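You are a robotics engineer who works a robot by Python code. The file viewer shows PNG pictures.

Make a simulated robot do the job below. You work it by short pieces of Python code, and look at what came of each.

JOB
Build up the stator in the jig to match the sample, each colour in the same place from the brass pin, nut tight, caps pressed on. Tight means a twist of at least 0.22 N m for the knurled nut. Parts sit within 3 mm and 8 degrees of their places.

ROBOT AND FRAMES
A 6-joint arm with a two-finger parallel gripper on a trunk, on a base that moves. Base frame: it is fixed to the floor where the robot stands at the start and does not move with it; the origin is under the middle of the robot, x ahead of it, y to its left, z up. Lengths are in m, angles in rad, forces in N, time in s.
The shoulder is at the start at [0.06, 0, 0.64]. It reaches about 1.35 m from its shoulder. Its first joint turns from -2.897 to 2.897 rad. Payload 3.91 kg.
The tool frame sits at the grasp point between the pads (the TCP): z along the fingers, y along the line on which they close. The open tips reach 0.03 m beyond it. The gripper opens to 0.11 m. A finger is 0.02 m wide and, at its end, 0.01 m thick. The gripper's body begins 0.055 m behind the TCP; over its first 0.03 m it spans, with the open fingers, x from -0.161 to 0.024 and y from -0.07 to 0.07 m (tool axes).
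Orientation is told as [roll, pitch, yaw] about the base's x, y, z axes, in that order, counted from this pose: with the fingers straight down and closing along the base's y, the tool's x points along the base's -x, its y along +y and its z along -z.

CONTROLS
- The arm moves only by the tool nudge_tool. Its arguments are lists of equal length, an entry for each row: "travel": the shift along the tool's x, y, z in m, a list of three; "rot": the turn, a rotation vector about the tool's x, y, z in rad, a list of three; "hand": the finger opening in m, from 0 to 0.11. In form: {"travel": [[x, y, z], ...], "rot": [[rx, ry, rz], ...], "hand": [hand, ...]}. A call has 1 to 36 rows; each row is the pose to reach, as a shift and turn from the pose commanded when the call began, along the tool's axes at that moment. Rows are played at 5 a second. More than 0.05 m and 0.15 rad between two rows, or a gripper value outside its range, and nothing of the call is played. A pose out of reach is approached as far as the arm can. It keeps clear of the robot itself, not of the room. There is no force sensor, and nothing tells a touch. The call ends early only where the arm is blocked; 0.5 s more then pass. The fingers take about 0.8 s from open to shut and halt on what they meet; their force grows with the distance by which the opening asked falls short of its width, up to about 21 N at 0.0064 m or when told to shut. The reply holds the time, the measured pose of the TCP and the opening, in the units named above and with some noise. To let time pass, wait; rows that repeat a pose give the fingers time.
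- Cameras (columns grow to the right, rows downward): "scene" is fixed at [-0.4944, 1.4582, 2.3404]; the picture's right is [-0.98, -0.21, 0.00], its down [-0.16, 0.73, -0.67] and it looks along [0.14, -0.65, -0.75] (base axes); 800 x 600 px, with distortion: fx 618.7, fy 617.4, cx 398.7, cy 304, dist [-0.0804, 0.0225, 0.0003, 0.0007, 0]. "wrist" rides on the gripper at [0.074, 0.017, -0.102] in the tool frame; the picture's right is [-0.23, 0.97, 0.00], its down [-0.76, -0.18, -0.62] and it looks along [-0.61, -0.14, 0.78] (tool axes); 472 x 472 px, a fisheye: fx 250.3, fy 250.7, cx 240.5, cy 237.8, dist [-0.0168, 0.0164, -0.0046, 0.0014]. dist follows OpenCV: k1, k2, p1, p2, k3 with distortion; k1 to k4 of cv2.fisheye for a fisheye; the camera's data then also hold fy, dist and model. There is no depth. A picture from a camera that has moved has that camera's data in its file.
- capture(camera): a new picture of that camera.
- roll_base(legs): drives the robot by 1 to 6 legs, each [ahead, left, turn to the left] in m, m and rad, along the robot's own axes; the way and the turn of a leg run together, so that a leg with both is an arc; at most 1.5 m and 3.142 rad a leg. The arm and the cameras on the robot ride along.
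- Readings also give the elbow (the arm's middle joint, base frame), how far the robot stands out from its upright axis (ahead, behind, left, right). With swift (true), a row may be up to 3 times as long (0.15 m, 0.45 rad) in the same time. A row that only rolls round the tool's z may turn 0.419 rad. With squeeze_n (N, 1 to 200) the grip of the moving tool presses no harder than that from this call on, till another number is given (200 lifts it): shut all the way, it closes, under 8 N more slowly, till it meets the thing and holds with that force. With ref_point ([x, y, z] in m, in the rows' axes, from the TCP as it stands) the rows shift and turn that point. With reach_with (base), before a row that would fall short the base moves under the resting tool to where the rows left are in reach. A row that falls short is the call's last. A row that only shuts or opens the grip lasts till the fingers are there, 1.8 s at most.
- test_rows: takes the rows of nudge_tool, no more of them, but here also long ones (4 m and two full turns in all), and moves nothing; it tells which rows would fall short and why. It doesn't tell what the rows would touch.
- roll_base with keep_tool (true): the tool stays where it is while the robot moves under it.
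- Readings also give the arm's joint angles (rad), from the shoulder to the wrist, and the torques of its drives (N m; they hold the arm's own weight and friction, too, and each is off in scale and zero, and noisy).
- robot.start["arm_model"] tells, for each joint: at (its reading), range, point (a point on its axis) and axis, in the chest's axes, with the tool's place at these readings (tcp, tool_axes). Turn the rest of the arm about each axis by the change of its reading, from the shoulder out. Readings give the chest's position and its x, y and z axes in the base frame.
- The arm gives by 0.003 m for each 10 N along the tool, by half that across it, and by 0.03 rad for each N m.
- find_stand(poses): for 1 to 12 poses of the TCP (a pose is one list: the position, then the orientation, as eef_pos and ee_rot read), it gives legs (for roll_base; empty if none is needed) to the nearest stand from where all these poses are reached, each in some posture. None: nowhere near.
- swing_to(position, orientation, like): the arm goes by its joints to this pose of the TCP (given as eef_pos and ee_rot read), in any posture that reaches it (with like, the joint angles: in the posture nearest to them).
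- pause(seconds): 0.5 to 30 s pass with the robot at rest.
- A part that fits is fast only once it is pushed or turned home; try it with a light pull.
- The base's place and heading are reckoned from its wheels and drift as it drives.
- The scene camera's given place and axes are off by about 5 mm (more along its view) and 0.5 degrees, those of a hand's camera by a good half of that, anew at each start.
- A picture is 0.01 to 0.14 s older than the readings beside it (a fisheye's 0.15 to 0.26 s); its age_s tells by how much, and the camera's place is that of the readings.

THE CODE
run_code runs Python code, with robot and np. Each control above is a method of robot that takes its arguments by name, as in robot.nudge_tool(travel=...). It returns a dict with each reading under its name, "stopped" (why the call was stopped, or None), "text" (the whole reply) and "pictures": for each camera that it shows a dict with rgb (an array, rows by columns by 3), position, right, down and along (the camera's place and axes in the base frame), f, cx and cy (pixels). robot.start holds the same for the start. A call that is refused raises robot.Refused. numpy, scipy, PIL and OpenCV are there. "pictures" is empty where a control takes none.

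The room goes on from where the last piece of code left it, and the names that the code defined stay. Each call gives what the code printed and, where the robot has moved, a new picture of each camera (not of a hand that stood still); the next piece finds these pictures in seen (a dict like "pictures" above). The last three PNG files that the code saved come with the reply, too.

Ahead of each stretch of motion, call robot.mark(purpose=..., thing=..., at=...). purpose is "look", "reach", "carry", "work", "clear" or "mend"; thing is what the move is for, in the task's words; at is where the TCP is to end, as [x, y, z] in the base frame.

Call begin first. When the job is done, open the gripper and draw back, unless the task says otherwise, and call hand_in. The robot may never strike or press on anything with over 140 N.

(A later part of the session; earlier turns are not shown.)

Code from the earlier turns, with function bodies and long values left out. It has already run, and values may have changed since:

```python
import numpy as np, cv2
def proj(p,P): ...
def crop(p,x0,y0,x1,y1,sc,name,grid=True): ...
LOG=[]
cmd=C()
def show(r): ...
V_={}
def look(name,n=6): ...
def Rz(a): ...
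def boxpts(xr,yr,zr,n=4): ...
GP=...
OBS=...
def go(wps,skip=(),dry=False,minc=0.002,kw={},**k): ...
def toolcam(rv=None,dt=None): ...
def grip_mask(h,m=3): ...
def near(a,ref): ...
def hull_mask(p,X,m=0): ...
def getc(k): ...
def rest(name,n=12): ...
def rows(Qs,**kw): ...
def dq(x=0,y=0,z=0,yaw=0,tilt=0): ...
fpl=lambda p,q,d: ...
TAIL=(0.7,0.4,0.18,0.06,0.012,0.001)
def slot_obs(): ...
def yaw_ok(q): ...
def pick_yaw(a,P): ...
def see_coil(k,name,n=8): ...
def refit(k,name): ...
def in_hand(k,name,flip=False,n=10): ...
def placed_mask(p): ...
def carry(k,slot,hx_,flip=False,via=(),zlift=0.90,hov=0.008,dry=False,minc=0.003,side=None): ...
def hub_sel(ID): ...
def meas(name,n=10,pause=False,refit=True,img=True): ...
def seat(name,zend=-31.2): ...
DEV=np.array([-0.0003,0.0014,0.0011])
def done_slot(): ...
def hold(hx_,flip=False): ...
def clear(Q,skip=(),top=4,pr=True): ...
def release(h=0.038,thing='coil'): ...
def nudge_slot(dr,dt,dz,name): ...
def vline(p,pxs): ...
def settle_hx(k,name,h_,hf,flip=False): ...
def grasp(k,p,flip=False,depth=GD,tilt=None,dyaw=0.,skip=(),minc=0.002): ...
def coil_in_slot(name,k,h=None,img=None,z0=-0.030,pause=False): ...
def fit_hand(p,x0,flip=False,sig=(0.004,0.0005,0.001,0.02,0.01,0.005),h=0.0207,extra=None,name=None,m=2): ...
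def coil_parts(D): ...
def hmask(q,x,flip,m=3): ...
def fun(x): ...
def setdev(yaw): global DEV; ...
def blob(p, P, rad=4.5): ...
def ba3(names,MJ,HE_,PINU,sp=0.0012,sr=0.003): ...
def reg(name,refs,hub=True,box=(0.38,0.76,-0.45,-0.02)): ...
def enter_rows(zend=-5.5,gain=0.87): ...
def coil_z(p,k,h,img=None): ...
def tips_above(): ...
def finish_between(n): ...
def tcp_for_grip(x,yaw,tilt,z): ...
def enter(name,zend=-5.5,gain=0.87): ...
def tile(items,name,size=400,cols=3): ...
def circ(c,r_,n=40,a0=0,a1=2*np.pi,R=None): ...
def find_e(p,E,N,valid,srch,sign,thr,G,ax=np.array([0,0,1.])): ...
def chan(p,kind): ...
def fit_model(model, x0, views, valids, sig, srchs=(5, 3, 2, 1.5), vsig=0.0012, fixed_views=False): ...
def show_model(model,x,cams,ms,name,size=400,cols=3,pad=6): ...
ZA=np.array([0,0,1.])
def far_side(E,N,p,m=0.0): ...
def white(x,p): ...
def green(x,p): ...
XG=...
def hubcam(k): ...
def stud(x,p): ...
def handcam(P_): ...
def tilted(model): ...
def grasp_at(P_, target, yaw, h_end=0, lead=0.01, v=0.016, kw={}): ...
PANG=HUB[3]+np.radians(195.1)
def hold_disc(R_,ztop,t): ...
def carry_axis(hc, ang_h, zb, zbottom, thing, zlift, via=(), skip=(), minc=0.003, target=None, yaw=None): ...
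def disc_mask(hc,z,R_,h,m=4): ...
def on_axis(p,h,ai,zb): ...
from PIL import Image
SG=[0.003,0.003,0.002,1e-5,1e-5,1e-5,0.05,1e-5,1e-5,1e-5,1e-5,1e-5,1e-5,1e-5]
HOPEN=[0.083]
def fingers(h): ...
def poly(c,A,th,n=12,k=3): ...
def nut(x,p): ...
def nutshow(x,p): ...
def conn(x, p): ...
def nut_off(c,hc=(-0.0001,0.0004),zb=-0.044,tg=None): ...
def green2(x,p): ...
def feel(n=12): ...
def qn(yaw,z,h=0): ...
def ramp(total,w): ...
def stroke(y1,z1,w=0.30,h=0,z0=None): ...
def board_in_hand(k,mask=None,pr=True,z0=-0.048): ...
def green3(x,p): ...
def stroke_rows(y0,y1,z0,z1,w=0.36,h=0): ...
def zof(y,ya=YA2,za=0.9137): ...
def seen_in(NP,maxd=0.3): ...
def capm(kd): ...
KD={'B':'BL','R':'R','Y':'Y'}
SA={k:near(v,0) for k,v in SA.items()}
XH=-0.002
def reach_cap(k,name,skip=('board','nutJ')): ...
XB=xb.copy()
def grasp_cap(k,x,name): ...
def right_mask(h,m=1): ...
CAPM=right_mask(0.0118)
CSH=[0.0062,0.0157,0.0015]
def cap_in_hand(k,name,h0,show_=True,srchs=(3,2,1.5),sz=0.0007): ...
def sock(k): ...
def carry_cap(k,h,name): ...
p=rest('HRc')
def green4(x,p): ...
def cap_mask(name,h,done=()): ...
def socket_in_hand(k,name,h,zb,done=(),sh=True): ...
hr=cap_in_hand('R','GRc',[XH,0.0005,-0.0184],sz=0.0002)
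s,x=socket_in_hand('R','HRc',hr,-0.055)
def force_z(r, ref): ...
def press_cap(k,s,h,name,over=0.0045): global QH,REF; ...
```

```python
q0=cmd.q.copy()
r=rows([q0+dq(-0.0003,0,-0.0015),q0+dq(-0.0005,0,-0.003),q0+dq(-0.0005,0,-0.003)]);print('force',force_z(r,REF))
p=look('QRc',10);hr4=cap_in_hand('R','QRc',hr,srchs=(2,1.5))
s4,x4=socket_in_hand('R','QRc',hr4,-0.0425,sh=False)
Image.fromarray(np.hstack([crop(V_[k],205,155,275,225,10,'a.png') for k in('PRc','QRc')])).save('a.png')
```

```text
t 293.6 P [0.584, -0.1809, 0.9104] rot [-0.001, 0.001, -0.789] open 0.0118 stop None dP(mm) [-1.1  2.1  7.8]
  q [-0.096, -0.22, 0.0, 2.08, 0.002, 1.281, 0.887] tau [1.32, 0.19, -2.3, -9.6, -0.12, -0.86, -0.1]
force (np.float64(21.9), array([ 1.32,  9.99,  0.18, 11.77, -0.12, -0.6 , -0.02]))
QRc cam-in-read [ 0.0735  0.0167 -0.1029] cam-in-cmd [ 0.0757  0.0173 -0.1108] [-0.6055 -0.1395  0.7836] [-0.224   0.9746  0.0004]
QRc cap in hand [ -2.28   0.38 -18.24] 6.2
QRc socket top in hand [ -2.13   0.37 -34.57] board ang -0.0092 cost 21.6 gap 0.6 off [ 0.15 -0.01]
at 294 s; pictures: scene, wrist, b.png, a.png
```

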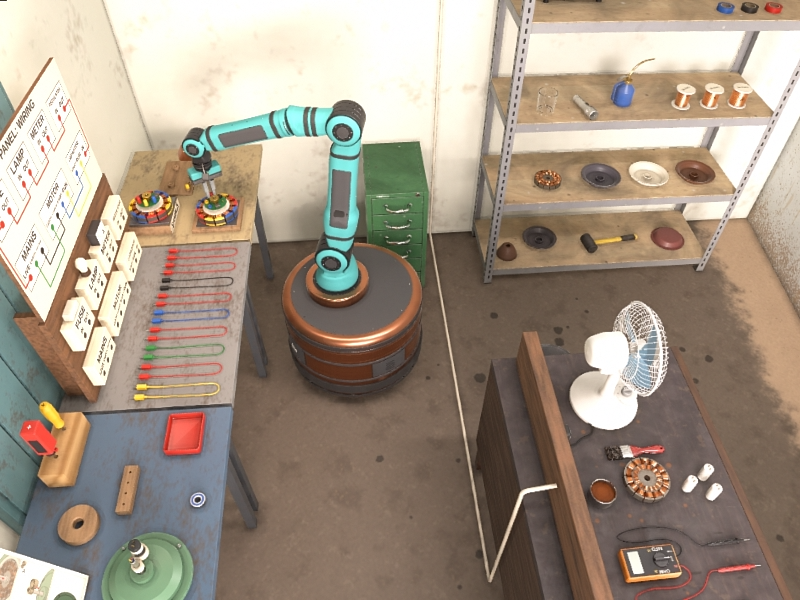

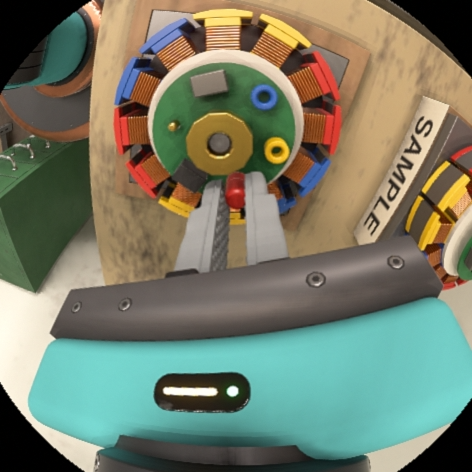

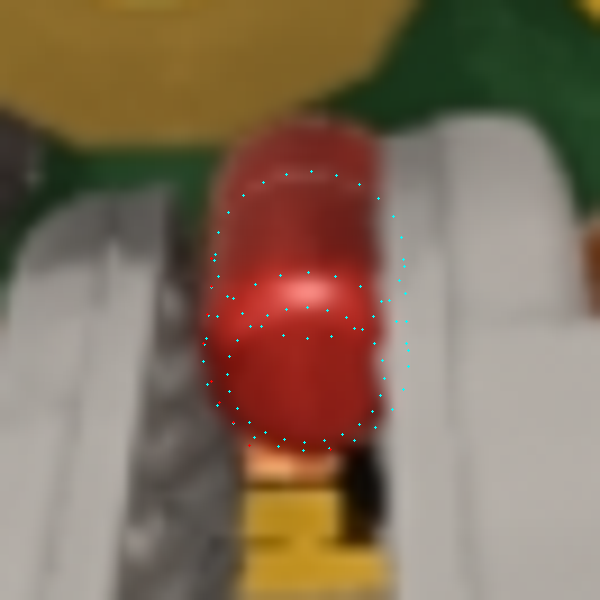

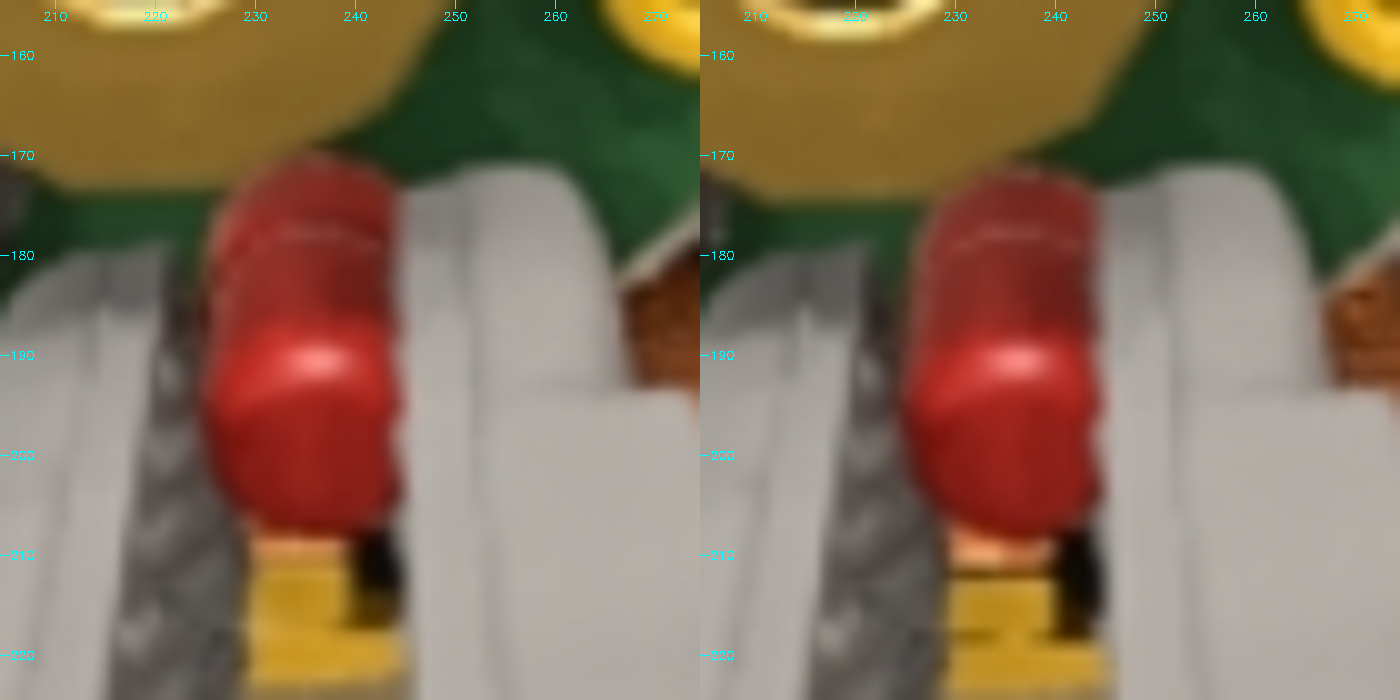

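```python
def pull_cap(k,h,name,done=(),up=0.0015):
    q0=cmd.q.copy();zn=LOG[-1]['eef_pos'][2]+0.0001;d=zn-q0[2]
    robot.mark(purpose='work',thing=name,at=[q0[0],q0[1],zn])
    r=rows([q0+dq(0,0,z) for z in (d*0.6,d,d+up,d+up)]);print('force',force_z(r,REF))
    nm='T'+k+'c';p=look(nm,10);h2=cap_in_hand(k,nm,h,srchs=(2,1.5));return socket_in_hand(k,nm,h2,-0.0425,done=done,sh=False)
s5,x5=pull_cap('R',hr,'red cap')
Image.fromarray(np.hstack([crop(V_[k],205,155,275,225,10,'a.png') for k in('QRc','TRc')])).save('a.png')
```

```text
t 294.5 P [0.5841, -0.1809, 0.9102] rot [-0.004, 0.003, -0.789] open 0.0118 stop None dP(mm) [-1.   2.1 -1.8]
  q [-0.096, -0.222, 0.0, 2.08, 0.0, 1.285, 0.887] tau [0.54, -12.35, -2.39, -23.34, -0.14, -0.45, -0.14]
force (np.float64(-4.5), array([ 0.54, -2.55,  0.09, -1.97, -0.14, -0.18, -0.06]))
TRc cam-in-read [ 0.0732  0.0171 -0.1026] cam-in-cmd [ 0.0751  0.0182 -0.1009] [-0.6061 -0.1431  0.7824] [-0.2249  0.9744  0.004 ]
TRc cap in hand [ -2.36   0.4  -18.27] 3.7
TRc socket top in hand [ -2.13   0.36 -34.24] board ang -0.0092 cost 30.0 gap 0.3 off [ 0.24 -0.03]
at 295 s; pictures: scene, wrist, b.png, a.png
```

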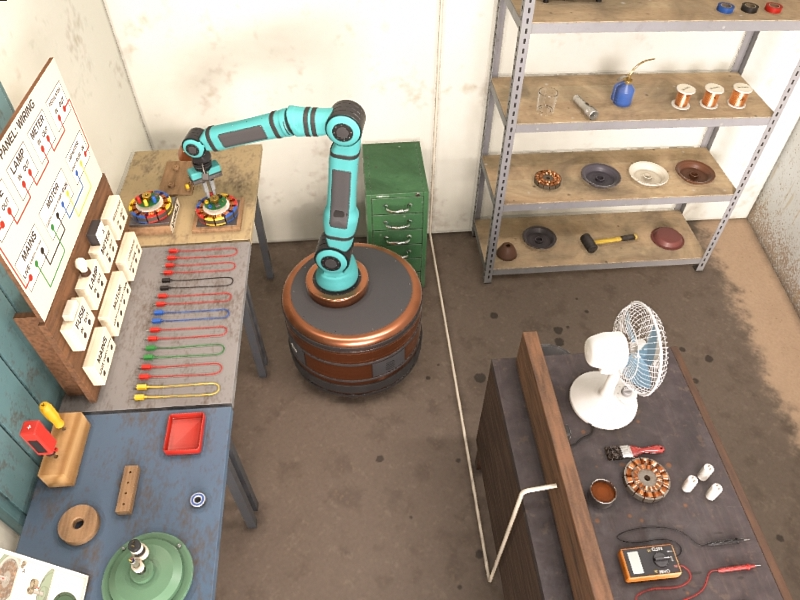

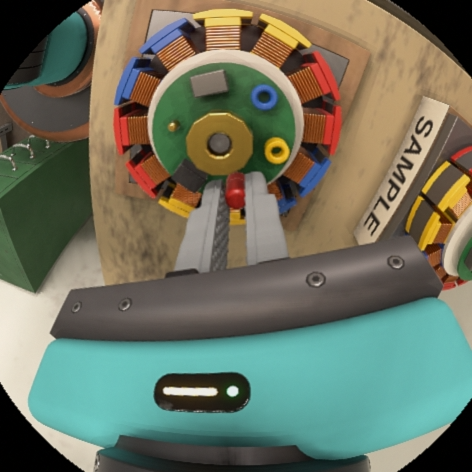

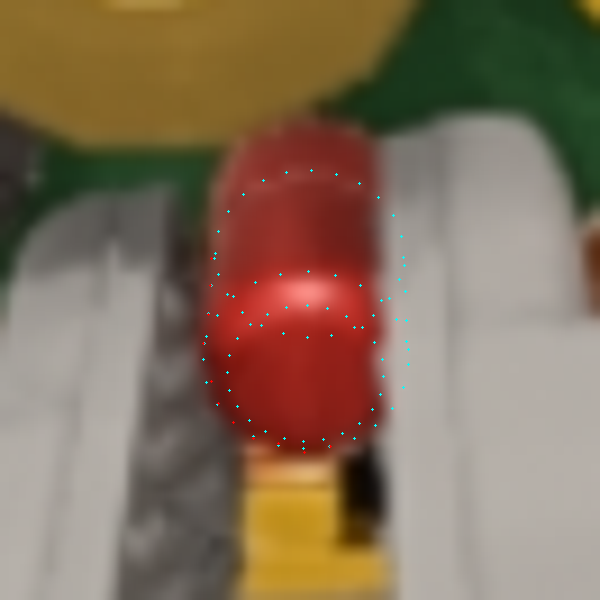

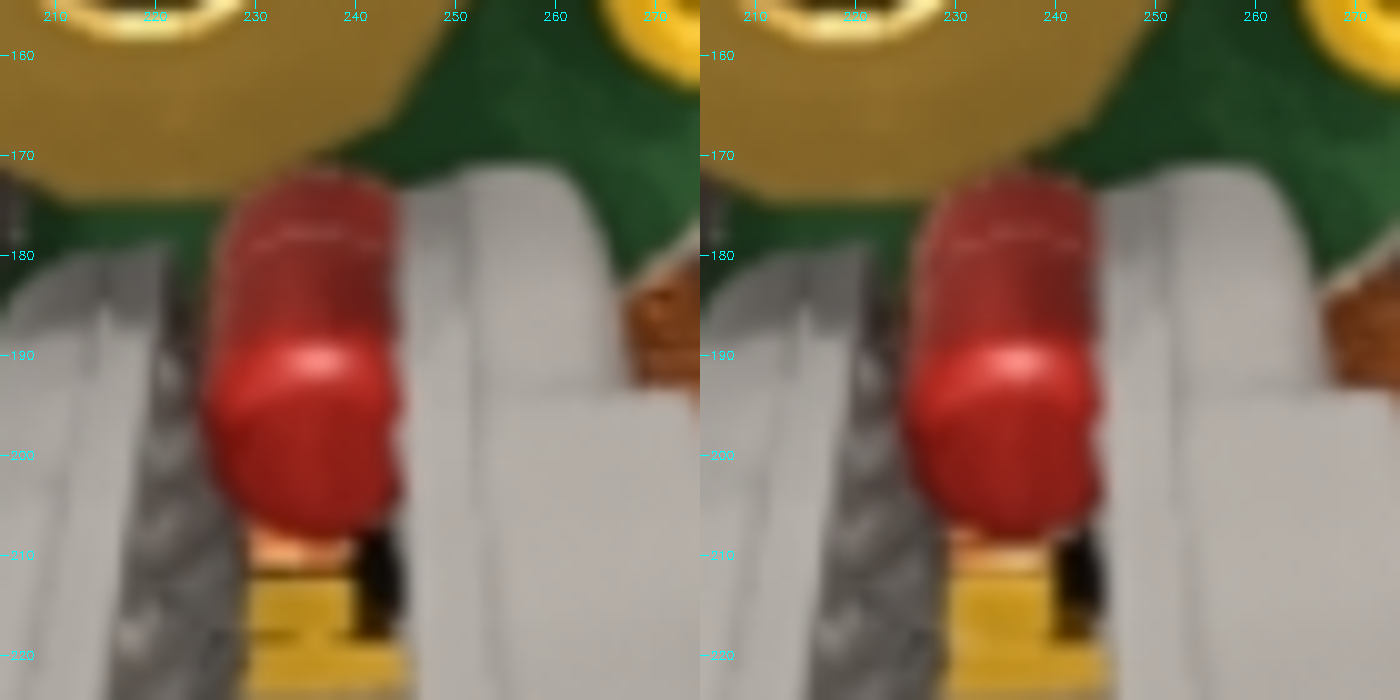

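```python
r=release(0.024,'red cap')
OBS['jcapR']=(*sock('R'),0.0062,0.8935)
xy_=reach_cap('Y','yellow cap',skip=('board','jcapR'))
```

```text
t 295.2 P [0.5836, -0.1816, 0.913] rot [-0.001, 0.001, -0.789] open 0.0238 stop None dP(mm) [-1.5  1.4  1. ]
  q [-0.096, -0.223, 0.0, 2.079, 0.002, 1.286, 0.887] tau [0.6, -9.06, -1.28, -21.37, 0.12, -0.44, -0.04]
clear [(('fing', 'nutJ'), 10), (('fing', 'capY'), 12), (('fing', 'boss'), 19), (('fing', 'white'), 27)]
t 298.4 P [0.7454, -0.2797, 0.8721] rot [-0.001, 0.004, 0.26] open 0.0265 stop None dP(mm) [-1.8  1.7 -0.3]
  q [0.089, 0.065, 0.0, 1.864, -0.002, 1.213, -0.344] tau [-0.23, -26.3, -1.7, -20.65, 0.29, -0.44, -0.05]
AYc cam-in-read [ 0.0731  0.0161 -0.1035] cam-in-cmd [ 0.074   0.0182 -0.1034] [-0.6019 -0.1437  0.7855] [-0.2287  0.9735  0.0029]
[ 0.7456 -0.281   0.832   0.0063  0.0148  0.0016] 4.533354985199436 (array([-0.0003,  0.0004,  0.0006]), array([-0.0031,  0.0049, -0.0025]))
at 299 s; pictures: scene, wrist, b.png
```

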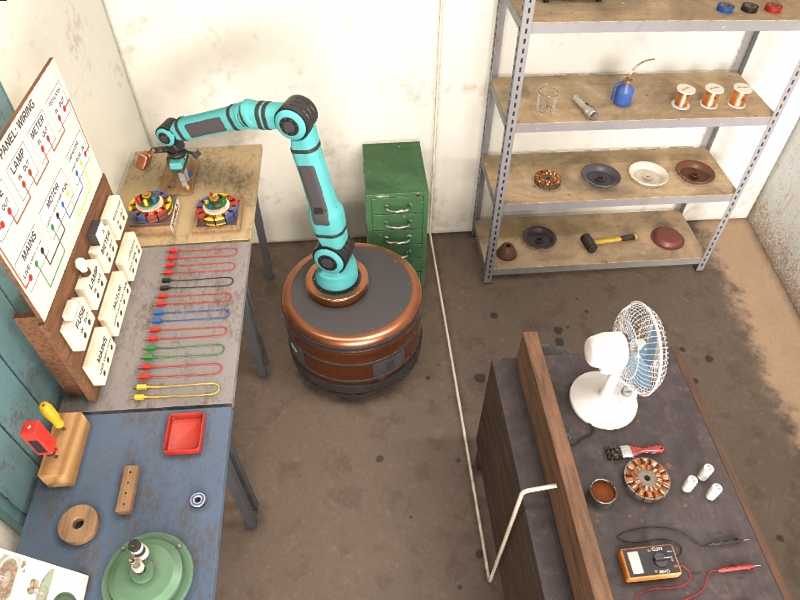

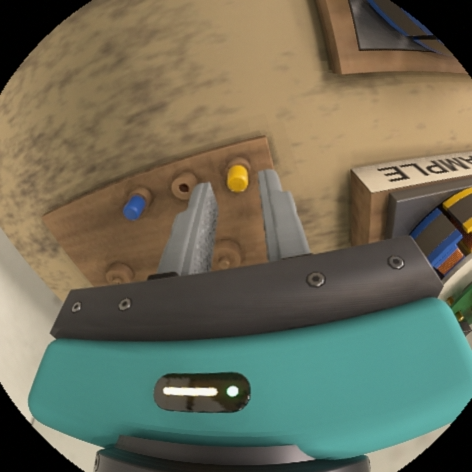

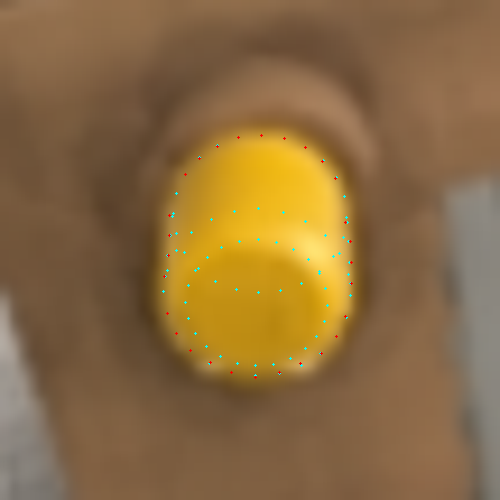

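```python
def grasp_cap(k,x,name):
    yw=SA[k];c=x[:2]-(Rz(yw)@[XH,0,0])[:2];tg=[c[0],c[1],x[2]+0.019]
    robot.mark(purpose='reach',thing=name,at=tg)
    r=grasp_at(V_['A'+k+'c'],tg,yw,h_end=0)
    assert 0.0095<r['opening']<0.0135,r['opening']
    p=look('G'+k+'c',10)
    return cap_in_hand(k,'G'+k+'c',[XH,0.0005,cmd.q[2]*-1-0.001+0.832],sz=0.0003)
hy=grasp_cap('Y',xy_,'yellow cap')
r=carry_cap('Y',hy,'yellow cap')
p=rest('HYc')
hy2=cap_in_hand('Y','HYc',hy,srchs=(2,1.5),sz=0.0003)
s,x=socket_in_hand('Y','HYc',hy2,-0.055,done=('R',))
```

```text
t 300.4 P [0.7466, -0.2791, 0.8501] rot [0.001, 0.006, 0.268] open 0.0115 stop None dP(mm) [-1.3  2.3 -0.3]
  q [0.089, 0.079, 0.0, 1.89, -0.002, 1.175, -0.353] tau [-0.5, -25.31, -1.93, -19.66, 0.34, -0.28, -0.26]
GYc cam-in-read [ 0.0733  0.0179 -0.1023] cam-in-cmd [ 0.0735  0.0198 -0.1025] [-0.6034 -0.1356  0.7858] [-0.2213  0.9752 -0.0016]
GYc cap in hand [ -1.09   0.33 -19.34] 7.5
clear [(('fing', 'jcapR'), 6), (('fing', 'nutJ'), 7), (('held', 'nutJ'), 8), (('held', 'jcapR'), 18)]
t 302.9 P [0.5899, -0.148, 0.9248] rot [0.0, 0.001, 0.26] open 0.0115 stop None dP(mm) [-2.1  3.2 -0.4]
  q [-0.166, -0.208, 0.0, 2.042, 0.0, 1.307, -0.091] tau [0.28, -10.09, -1.16, -21.97, 0.31, -0.36, -0.1]
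HYc cam-in-read [ 0.0739  0.0188 -0.104 ] cam-in-cmd [ 0.0731  0.0204 -0.1031] [-0.6059 -0.1402  0.783 ] [-0.2258  0.9742 -0.0003]
HYc cap in hand [ -1.37   0.59 -19.3 ] 12.0
HYc socket top in hand [ -2.28   0.1  -49.2 ] board ang -0.0073 cost 25.8 gap 14.2 off [-0.9  -0.48]
at 303 s; pictures: scene, wrist, b.png, a.png
```

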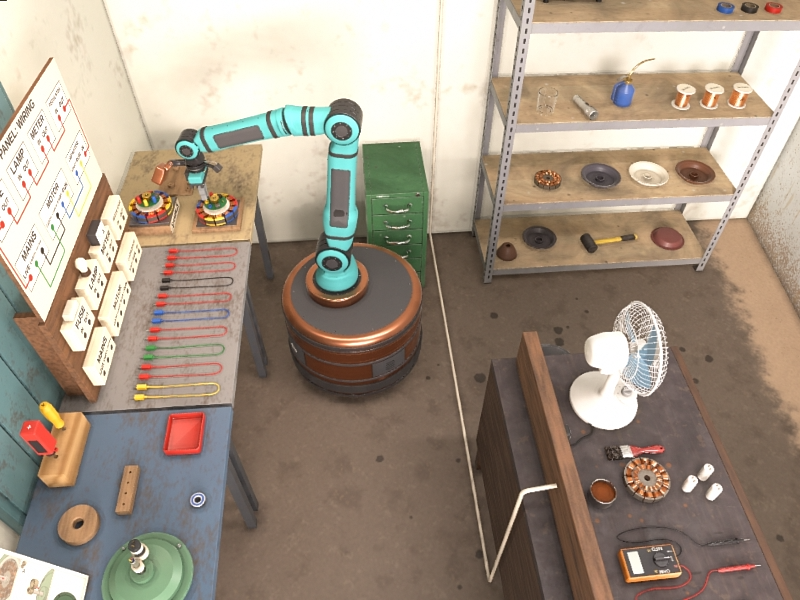

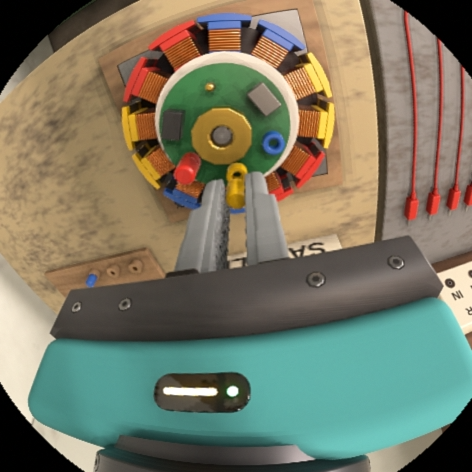

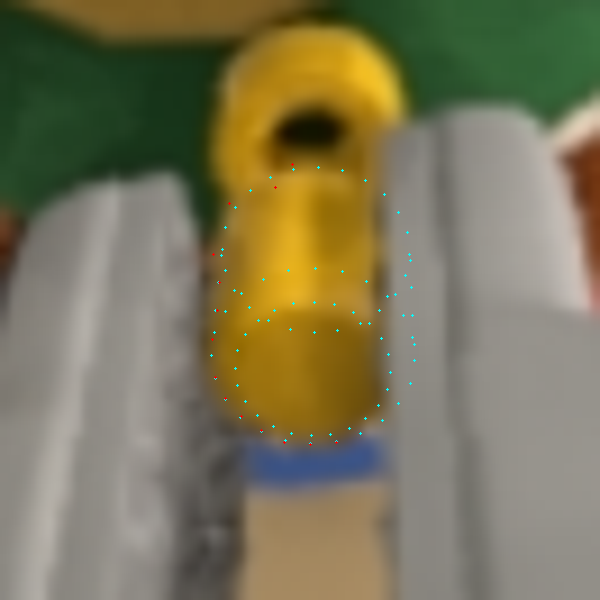

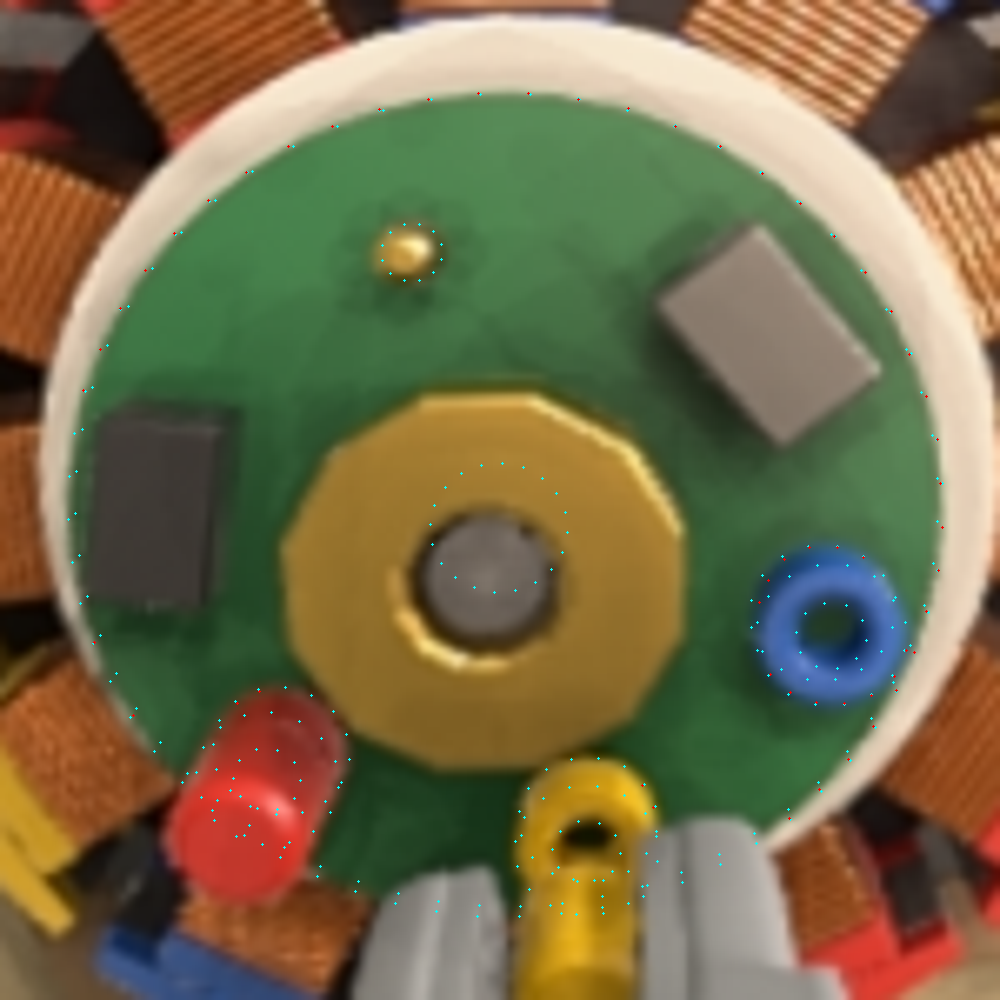

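```python
def press_cap(k,s,h,name,done,over=0.0071):
    global REF
    REF=[LOG[-1],LOG[-2]];q0=cmd.q.copy();d=Rz(q0[3])@np.r_[(s[:2]-h[:2])*0.9,0];gap=h[2]-0.0157-s[2]
    robot.mark(purpose='work',thing=name,at=(q0+dq(d[0],d[1],-gap))[:3].tolist())
    zs=[0.002,0.005,0.008,gap-0.003,gap-0.001,gap+0.0015,gap+0.0045,gap+over,gap+over]
    r=rows([q0+dq(d[0]-0.0003*(z>gap),d[1],-z) for z in zs]);print('force',force_z(r,REF))
    nm='P'+k+'c';p=look(nm,10);h2=cap_in_hand(k,nm,h,srchs=(2,1.5),sz=0.0005);s2,x2=socket_in_hand(k,nm,h2,-0.0435,done=done,sh=False);return h2,s2
hym=(hy+hy2)/2
hy3,s3=press_cap('Y',s,hym,'yellow cap',('R',))
gap=hy3[2]-0.0157-s3[2]
if gap<0.0013:
    s5,x5=pull_cap('Y',hy3,'yellow cap',done=('R',))
    Image.fromarray(np.hstack([crop(V_[k],205,155,275,225,10,'a.png') for k in('PYc','TYc')])).save('a.png')
else: crop(V_['PYc'],205,155,275,225,10,'a.png')
```

```text
t 305.4 P [0.5904, -0.1503, 0.9105] rot [0.0, -0.002, 0.258] open 0.012 stop None dP(mm) [-0.5  1.5  6.5]
  q [-0.162, -0.204, 0.0, 2.065, 0.0, 1.278, -0.094] tau [-0.56, -1.39, -2.41, -10.27, 0.09, -0.39, -0.04]
force (np.float64(19.9), array([-0.81,  8.63, -0.7 , 11.26, -0.14, -0.1 ,  0.1 ]))
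PYc cam-in-read [ 0.0738  0.0184 -0.105 ] cam-in-cmd [ 0.0741  0.02   -0.1114] [-0.6079 -0.1416  0.7813] [-0.227   0.9739 -0.0001]
PYc cap in hand [ -1.44   0.56 -19.34] 1.5
PYc socket top in hand [ -1.08   0.31 -35.73] board ang -0.0082 cost 17.9 gap 0.7 off [ 0.36 -0.25]
t 306.2 P [0.5904, -0.1503, 0.9102] rot [0.0, -0.002, 0.258] open 0.0118 stop None dP(mm) [-0.5  1.5 -1.9]
  q [-0.162, -0.206, 0.0, 2.066, 0.0, 1.278, -0.094] tau [-0.64, -10.84, -2.23, -18.53, 0.0, 0.4, -0.01]
force (np.float64(2.4), array([-0.89, -0.82, -0.52,  2.99, -0.24,  0.7 ,  0.12]))
TYc cam-in-read [ 0.0738  0.0184 -0.1051] cam-in-cmd [ 0.0741  0.02   -0.1031] [-0.6077 -0.1416  0.7815] [-0.227   0.9739 -0.    ]
TYc cap in hand [ -0.84   0.48 -19.28] 1.6
TYc socket top in hand [ -1.1    0.4  -34.77] board ang -0.0041 cost 19.5 gap -0.2 off [-0.26 -0.08]
at 306 s; pictures: scene, wrist, b.png, a.png
```

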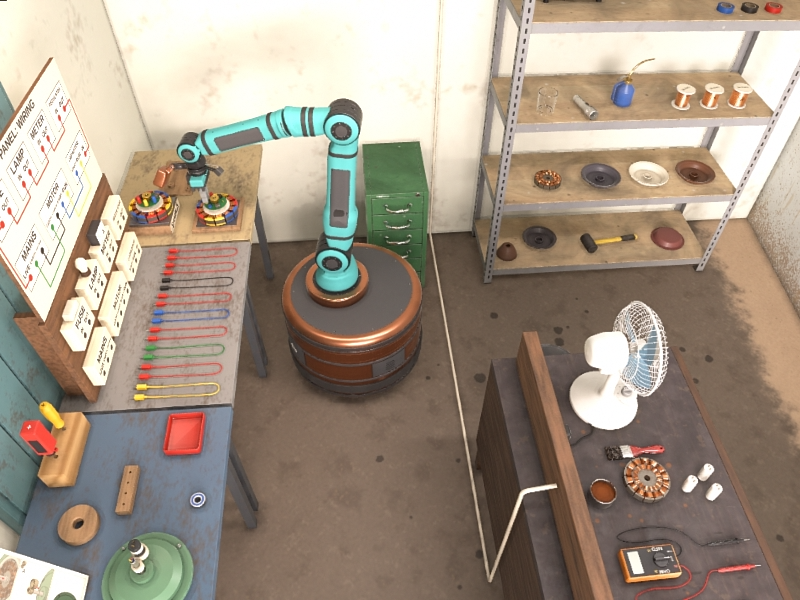

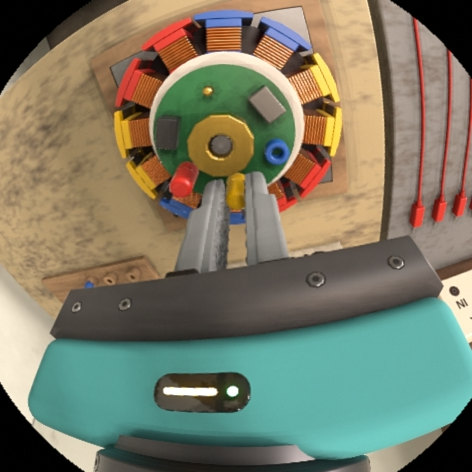

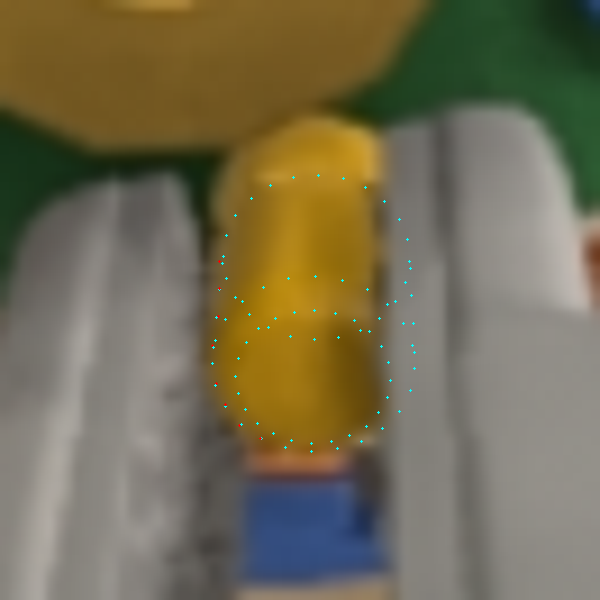

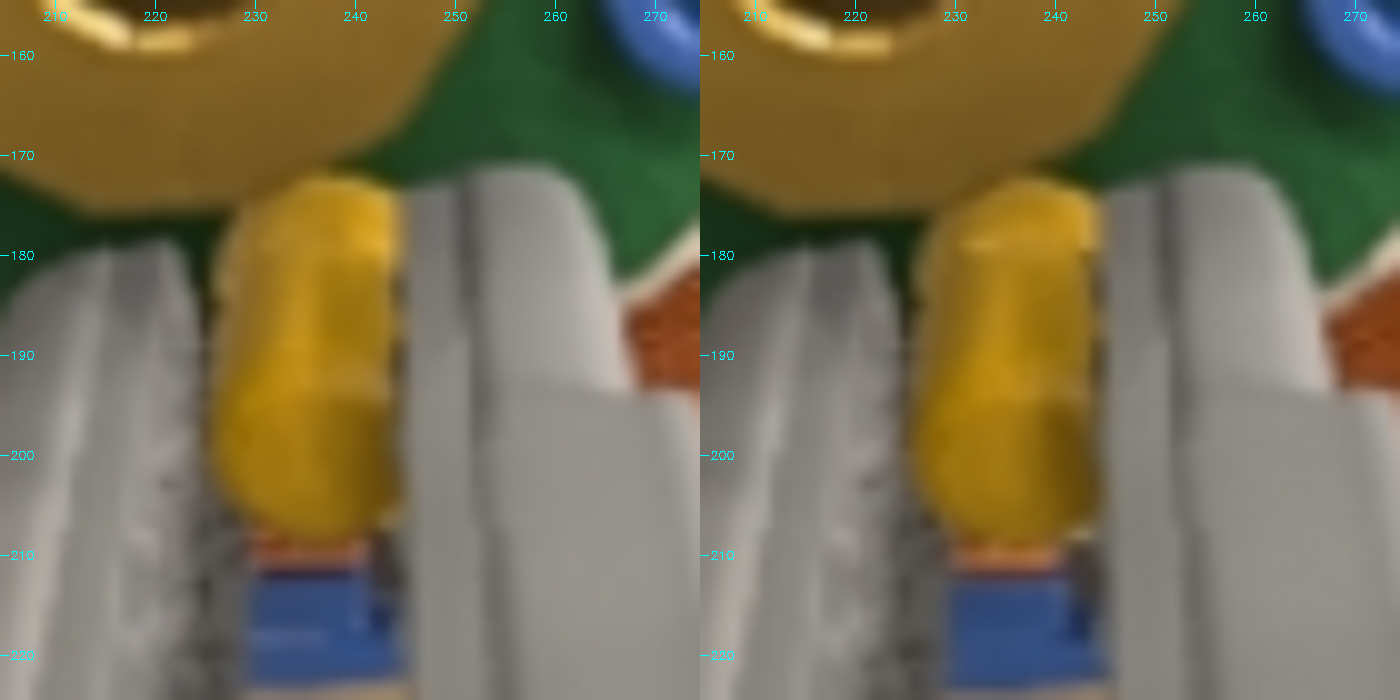

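```python
p=rest('UYc');show(LOG[-1]);print('force',force_z(LOG[-1],REF))
h2=cap_in_hand('Y','UYc',hy3,srchs=(2,1.5),sz=0.0005);socket_in_hand('Y','UYc',h2,-0.0425,done=('R',),sh=False)
Image.fromarray(np.hstack([crop(V_[k],205,155,275,225,10,'a.png') for k in('TYc','UYc')])).save('a.png')
```

```text
UYc cam-in-read [ 0.0736  0.0184 -0.1052] cam-in-cmd [ 0.0742  0.02   -0.103 ] [-0.6084 -0.1419  0.7808] [-0.227   0.9739  0.0001]
t 306.7 P [0.5903, -0.1503, 0.9102] rot [0.0, -0.004, 0.258] open 0.0118 stop None dP(mm) [-0.6  1.5 -1.9]
  q [-0.162, -0.206, 0.0, 2.066, 0.0, 1.276, -0.093] tau [0.34, -12.26, -2.3, -18.65, 0.08, 0.63, -0.08]
force (np.float64(1.0), array([ 0.09, -2.24, -0.58,  2.88, -0.15,  0.92,  0.06]))
UYc cap in hand [ -0.87   0.4  -19.29] 2.4
UYc socket top in hand [ -1.1    0.44 -34.61] board ang -0.0035 cost 32.9 gap -0.4 off [-0.24  0.04]
at 307 s; pictures: scene, wrist, b.png, a.png
```

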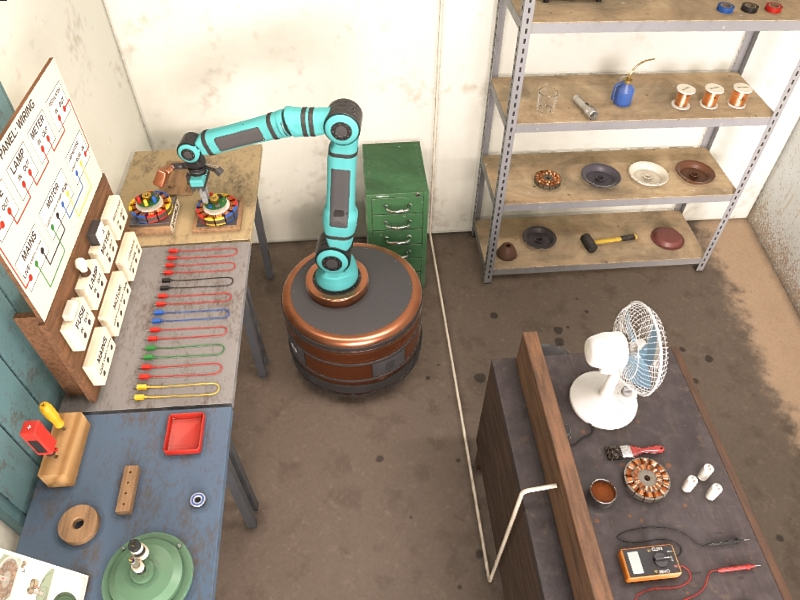

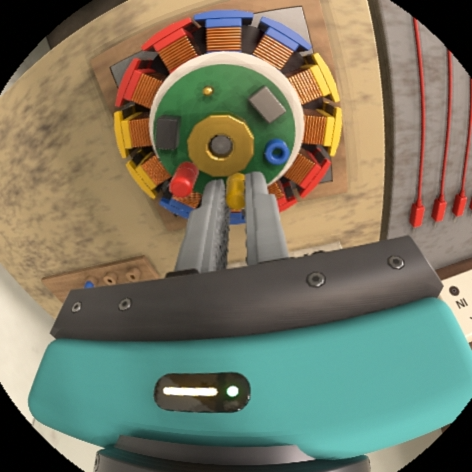

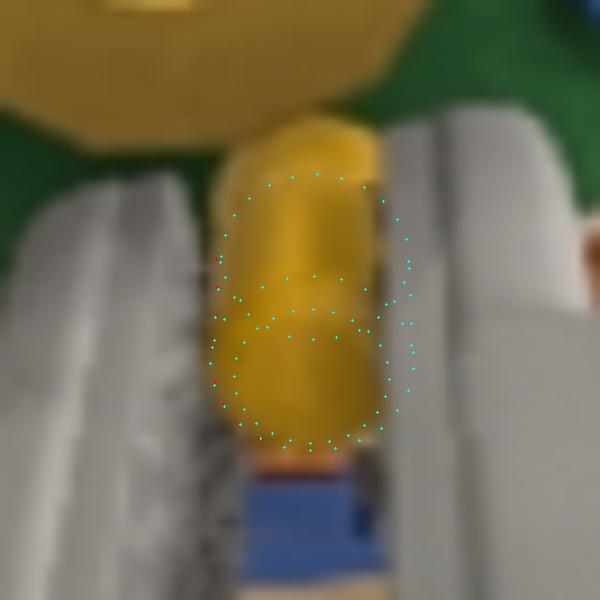

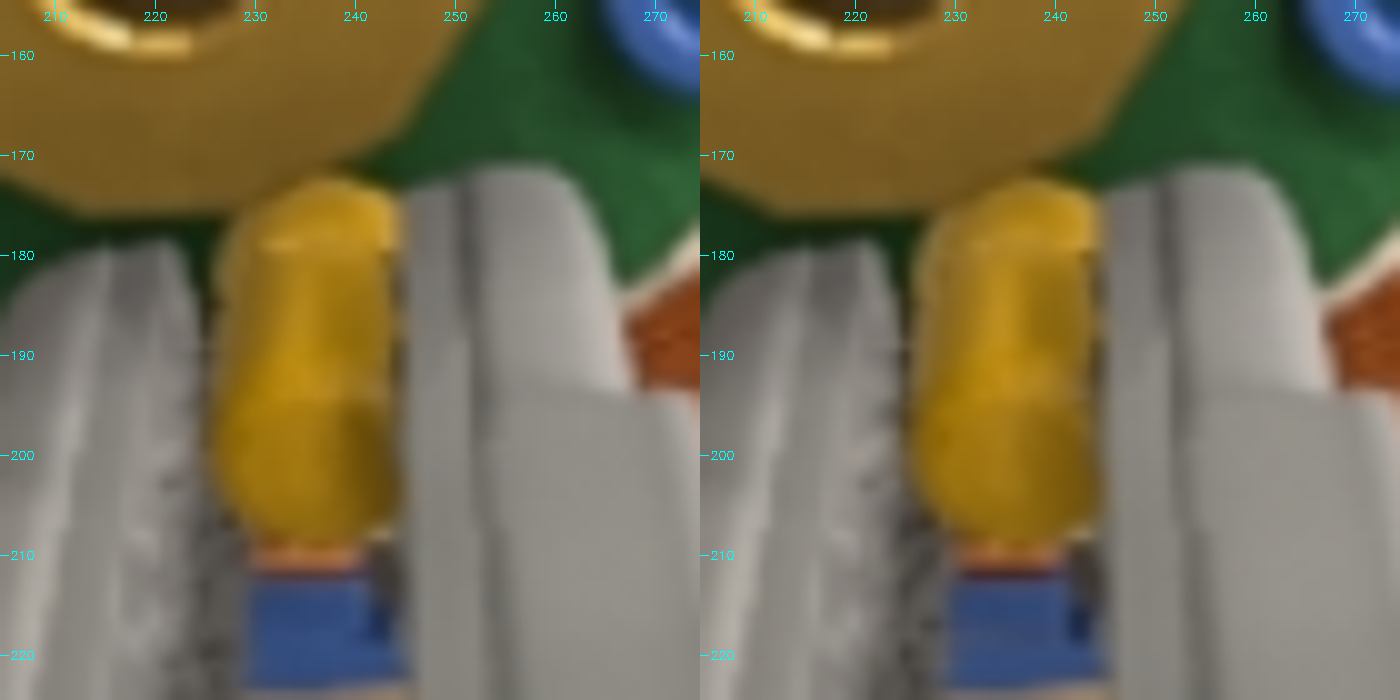

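```python
def forces(r,ref):
    t=np.array(r['joint torques'])-np.mean([q['joint torques'] for q in ref],0);P=np.array(r['eef_pos']);sh=np.array(r['chest position']);el=np.array(r['elbow'])
    a=np.hypot(*(P-sh)[:2]);u=(P-sh)[:2]/a;b=(P-el)[:2]@u;z=P[2]-0.035
    A=np.array([[a,z-sh[2]],[b,z-el[2]],[0,-0.24]]);w=np.array([1/0.6,1/0.6,1/0.3]);F=np.linalg.lstsq(A*w[:,None],t[[1,3,5]]*w,rcond=None)[0]
    print('Fz(up on tool), F(toward robot)',np.round(F,1),np.round(t,2));return F
q0=cmd.q.copy()
r=rows([q0+dq(0.0006,0,0.001),q0+dq(0.0006,0,0.0015)]);forces(r,REF)
p=rest('WYc');show(LOG[-1]);forces(LOG[-1],REF)
h2=cap_in_hand('Y','WYc',hy3,srchs=(2,1.5),sz=0.0005);socket_in_hand('Y','WYc',h2,-0.0425,done=('R',),sh=False)
Image.fromarray(np.hstack([crop(V_[k],205,155,275,225,10,'a.png') for k in('UYc','WYc')])).save('a.png')
```

```text
t 307.2 P [0.5904, -0.1503, 0.9103] rot [0.002, 0.0, 0.258] open 0.0118 stop None dP(mm) [-1.1  1.5 -3.3]
  q [-0.162, -0.206, 0.0, 2.066, 0.002, 1.279, -0.096] tau [2.04, -12.5, -2.58, -21.87, -0.38, 0.09, -0.12]
Fz(up on tool), F(toward robot) [-3.1 -2.6] [ 1.79 -2.48 -0.87 -0.35 -0.62  0.38  0.02]
WYc cam-in-read [ 0.0734  0.0173 -0.1046] cam-in-cmd [ 0.0739  0.0188 -0.1013] [-0.6065 -0.1402  0.7826] [-0.2267  0.974  -0.0012]
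t 307.7 P [0.5905, -0.1503, 0.9103] rot [0.002, 0.0, 0.258] open 0.0118 stop None dP(mm) [-1.   1.5 -3.3]
  q [-0.161, -0.206, 0.0, 2.065, 0.002, 1.279, -0.096] tau [0.43, -13.3, -1.44, -22.82, -0.44, -0.11, -0.03]
Fz(up on tool), F(toward robot) [-4.7 -2.1] [ 0.18 -3.28  0.27 -1.3  -0.68  0.18  0.11]
WYc cap in hand [ -0.96   0.43 -19.3 ] 2.0
WYc socket top in hand [ -1.1    0.4  -34.84] board ang -0.0047 cost 27.4 gap -0.2 off [-0.13 -0.03]
at 308 s; pictures: scene, wrist, b.png, a.png
```

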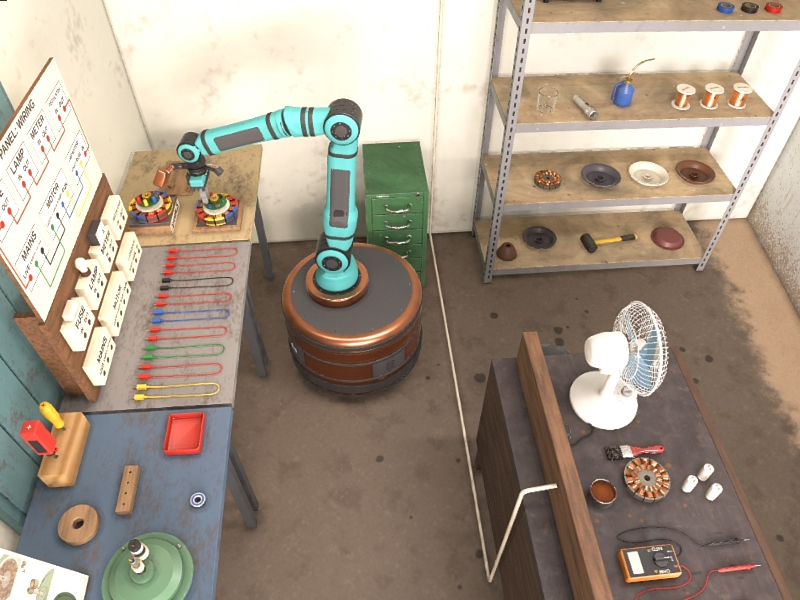

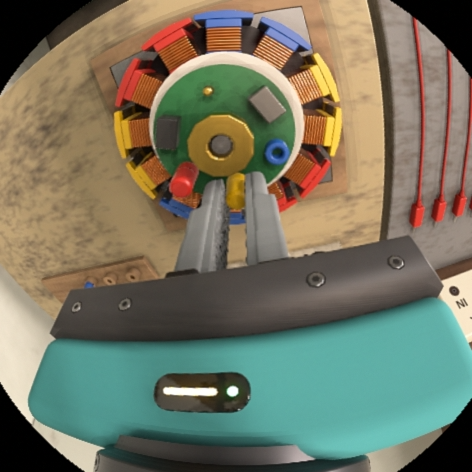

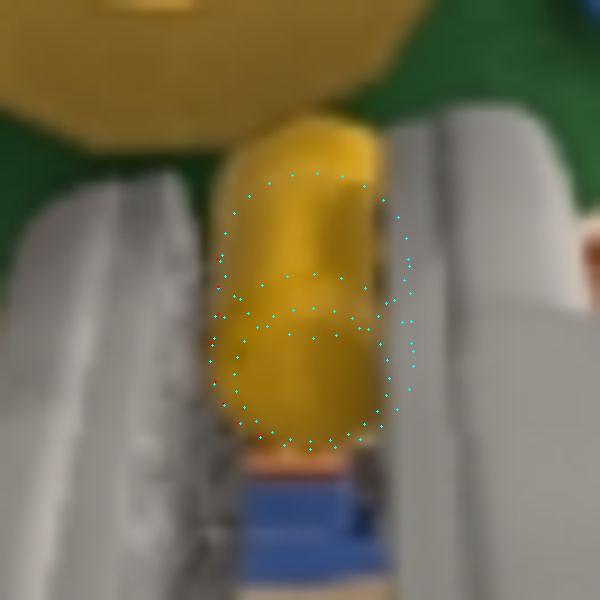

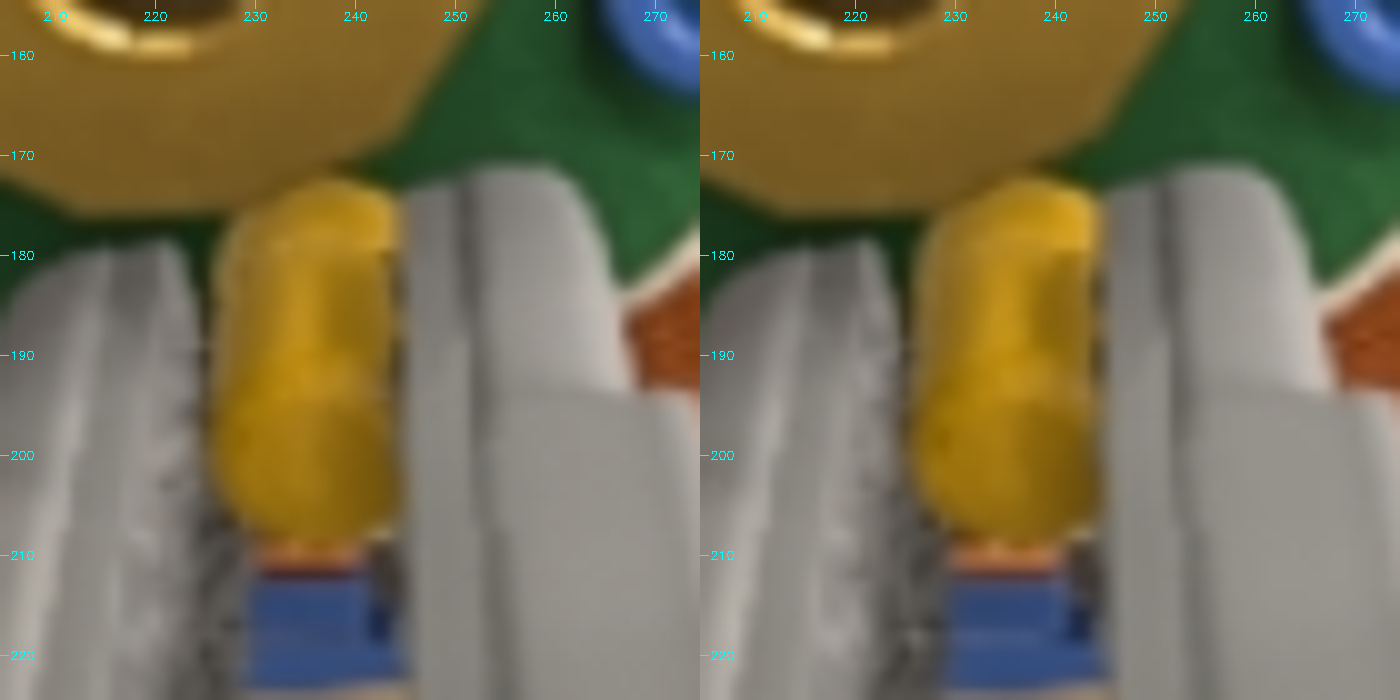

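```python
r=release(0.022,'yellow cap')
OBS['jcapY']=(*sock('Y'),0.0062,0.8935)
xb_=reach_cap('B','blue cap',skip=('board','jcapY'))
```

```text
t 308.3 P [0.5898, -0.1495, 0.9123] rot [0.003, 0.001, 0.258] open 0.0218 stop None dP(mm) [-1.7  2.3 -1.3]
  q [-0.162, -0.206, 0.0, 2.063, 0.002, 1.283, -0.096] tau [-0.87, -10.69, -1.41, -21.78, 0.22, -0.15, -0.11]
clear [(('fing', 'jcapR'), 1), (('fing', 'nutJ'), 6), (('fing', 'capB'), 12), (('fing', 'boss'), 18)]
Traceback (most recent call last):
  File "code143", line 4, in <module>
    xb_=reach_cap('B','blue cap',skip=('board','jcapY'))
  File "code131", line 14, in reach_cap
    r=go(W,tail=TAIL,skip=skip)
  File "code23", line 74, in go
    assert o[0][1]>minc,o
           ^^^^^^^^^^^^
AssertionError: [(('fing', 'jcapR'), np.float64(0.0005449346711620872)), (('fing', 'nutJ'), np.float64(0.006429910820184494)), (('fing', 'capB'), np.float64(0.012445348841990887)), (('fing', 'boss'), np.float64(0.017988431392862044))]
at 308 s; pictures: scene, wrist
```

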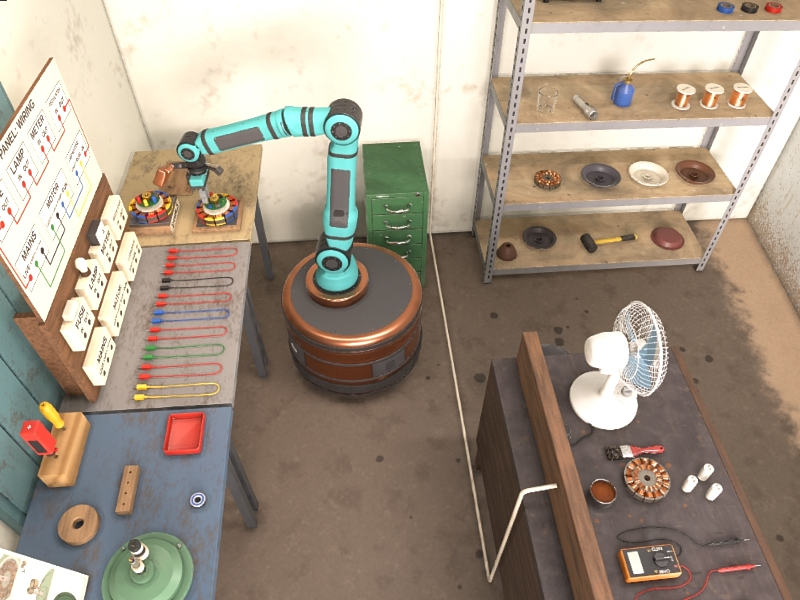

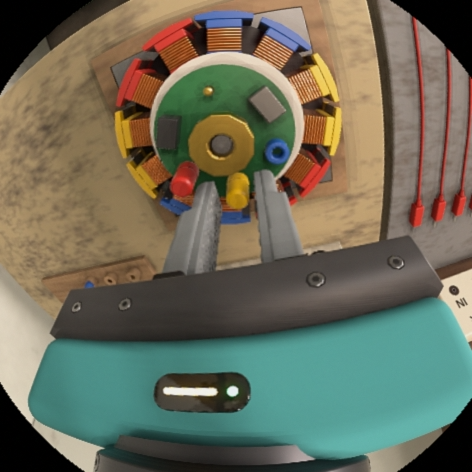

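```python
xb_=reach_cap('B','blue cap',skip=('board','jcapY','jcapR'))
```

```text
clear [(('fing', 'nutJ'), 6), (('fing', 'capB'), 12), (('fing', 'boss'), 18), (('fing', 'white'), 29)]
t 311.6 P [0.7684, -0.3559, 0.873] rot [0.003, 0.004, 1.307] open 0.0267 stop None dP(mm) [-1.6  1.5  0.6]
  q [0.204, 0.119, 0.0, 1.799, -0.002, 1.22, -1.508] tau [-0.36, -29.16, -1.88, -20.64, 0.41, -0.18, -0.13]
ABc cam-in-read [ 0.0742  0.0177 -0.1017] cam-in-cmd [ 0.0727  0.0194 -0.1026] [-0.6033 -0.141   0.7849] [-0.2278  0.9737 -0.0001]
[ 0.7683 -0.3573  0.832   0.0063  0.0157  0.0016] 3.7162906925712393 (array([-0.0016,  0.0018, -0.0001]), array([-0.0036,  0.002 , -0.0016]))
at 312 s; pictures: scene, wrist, b.png
```

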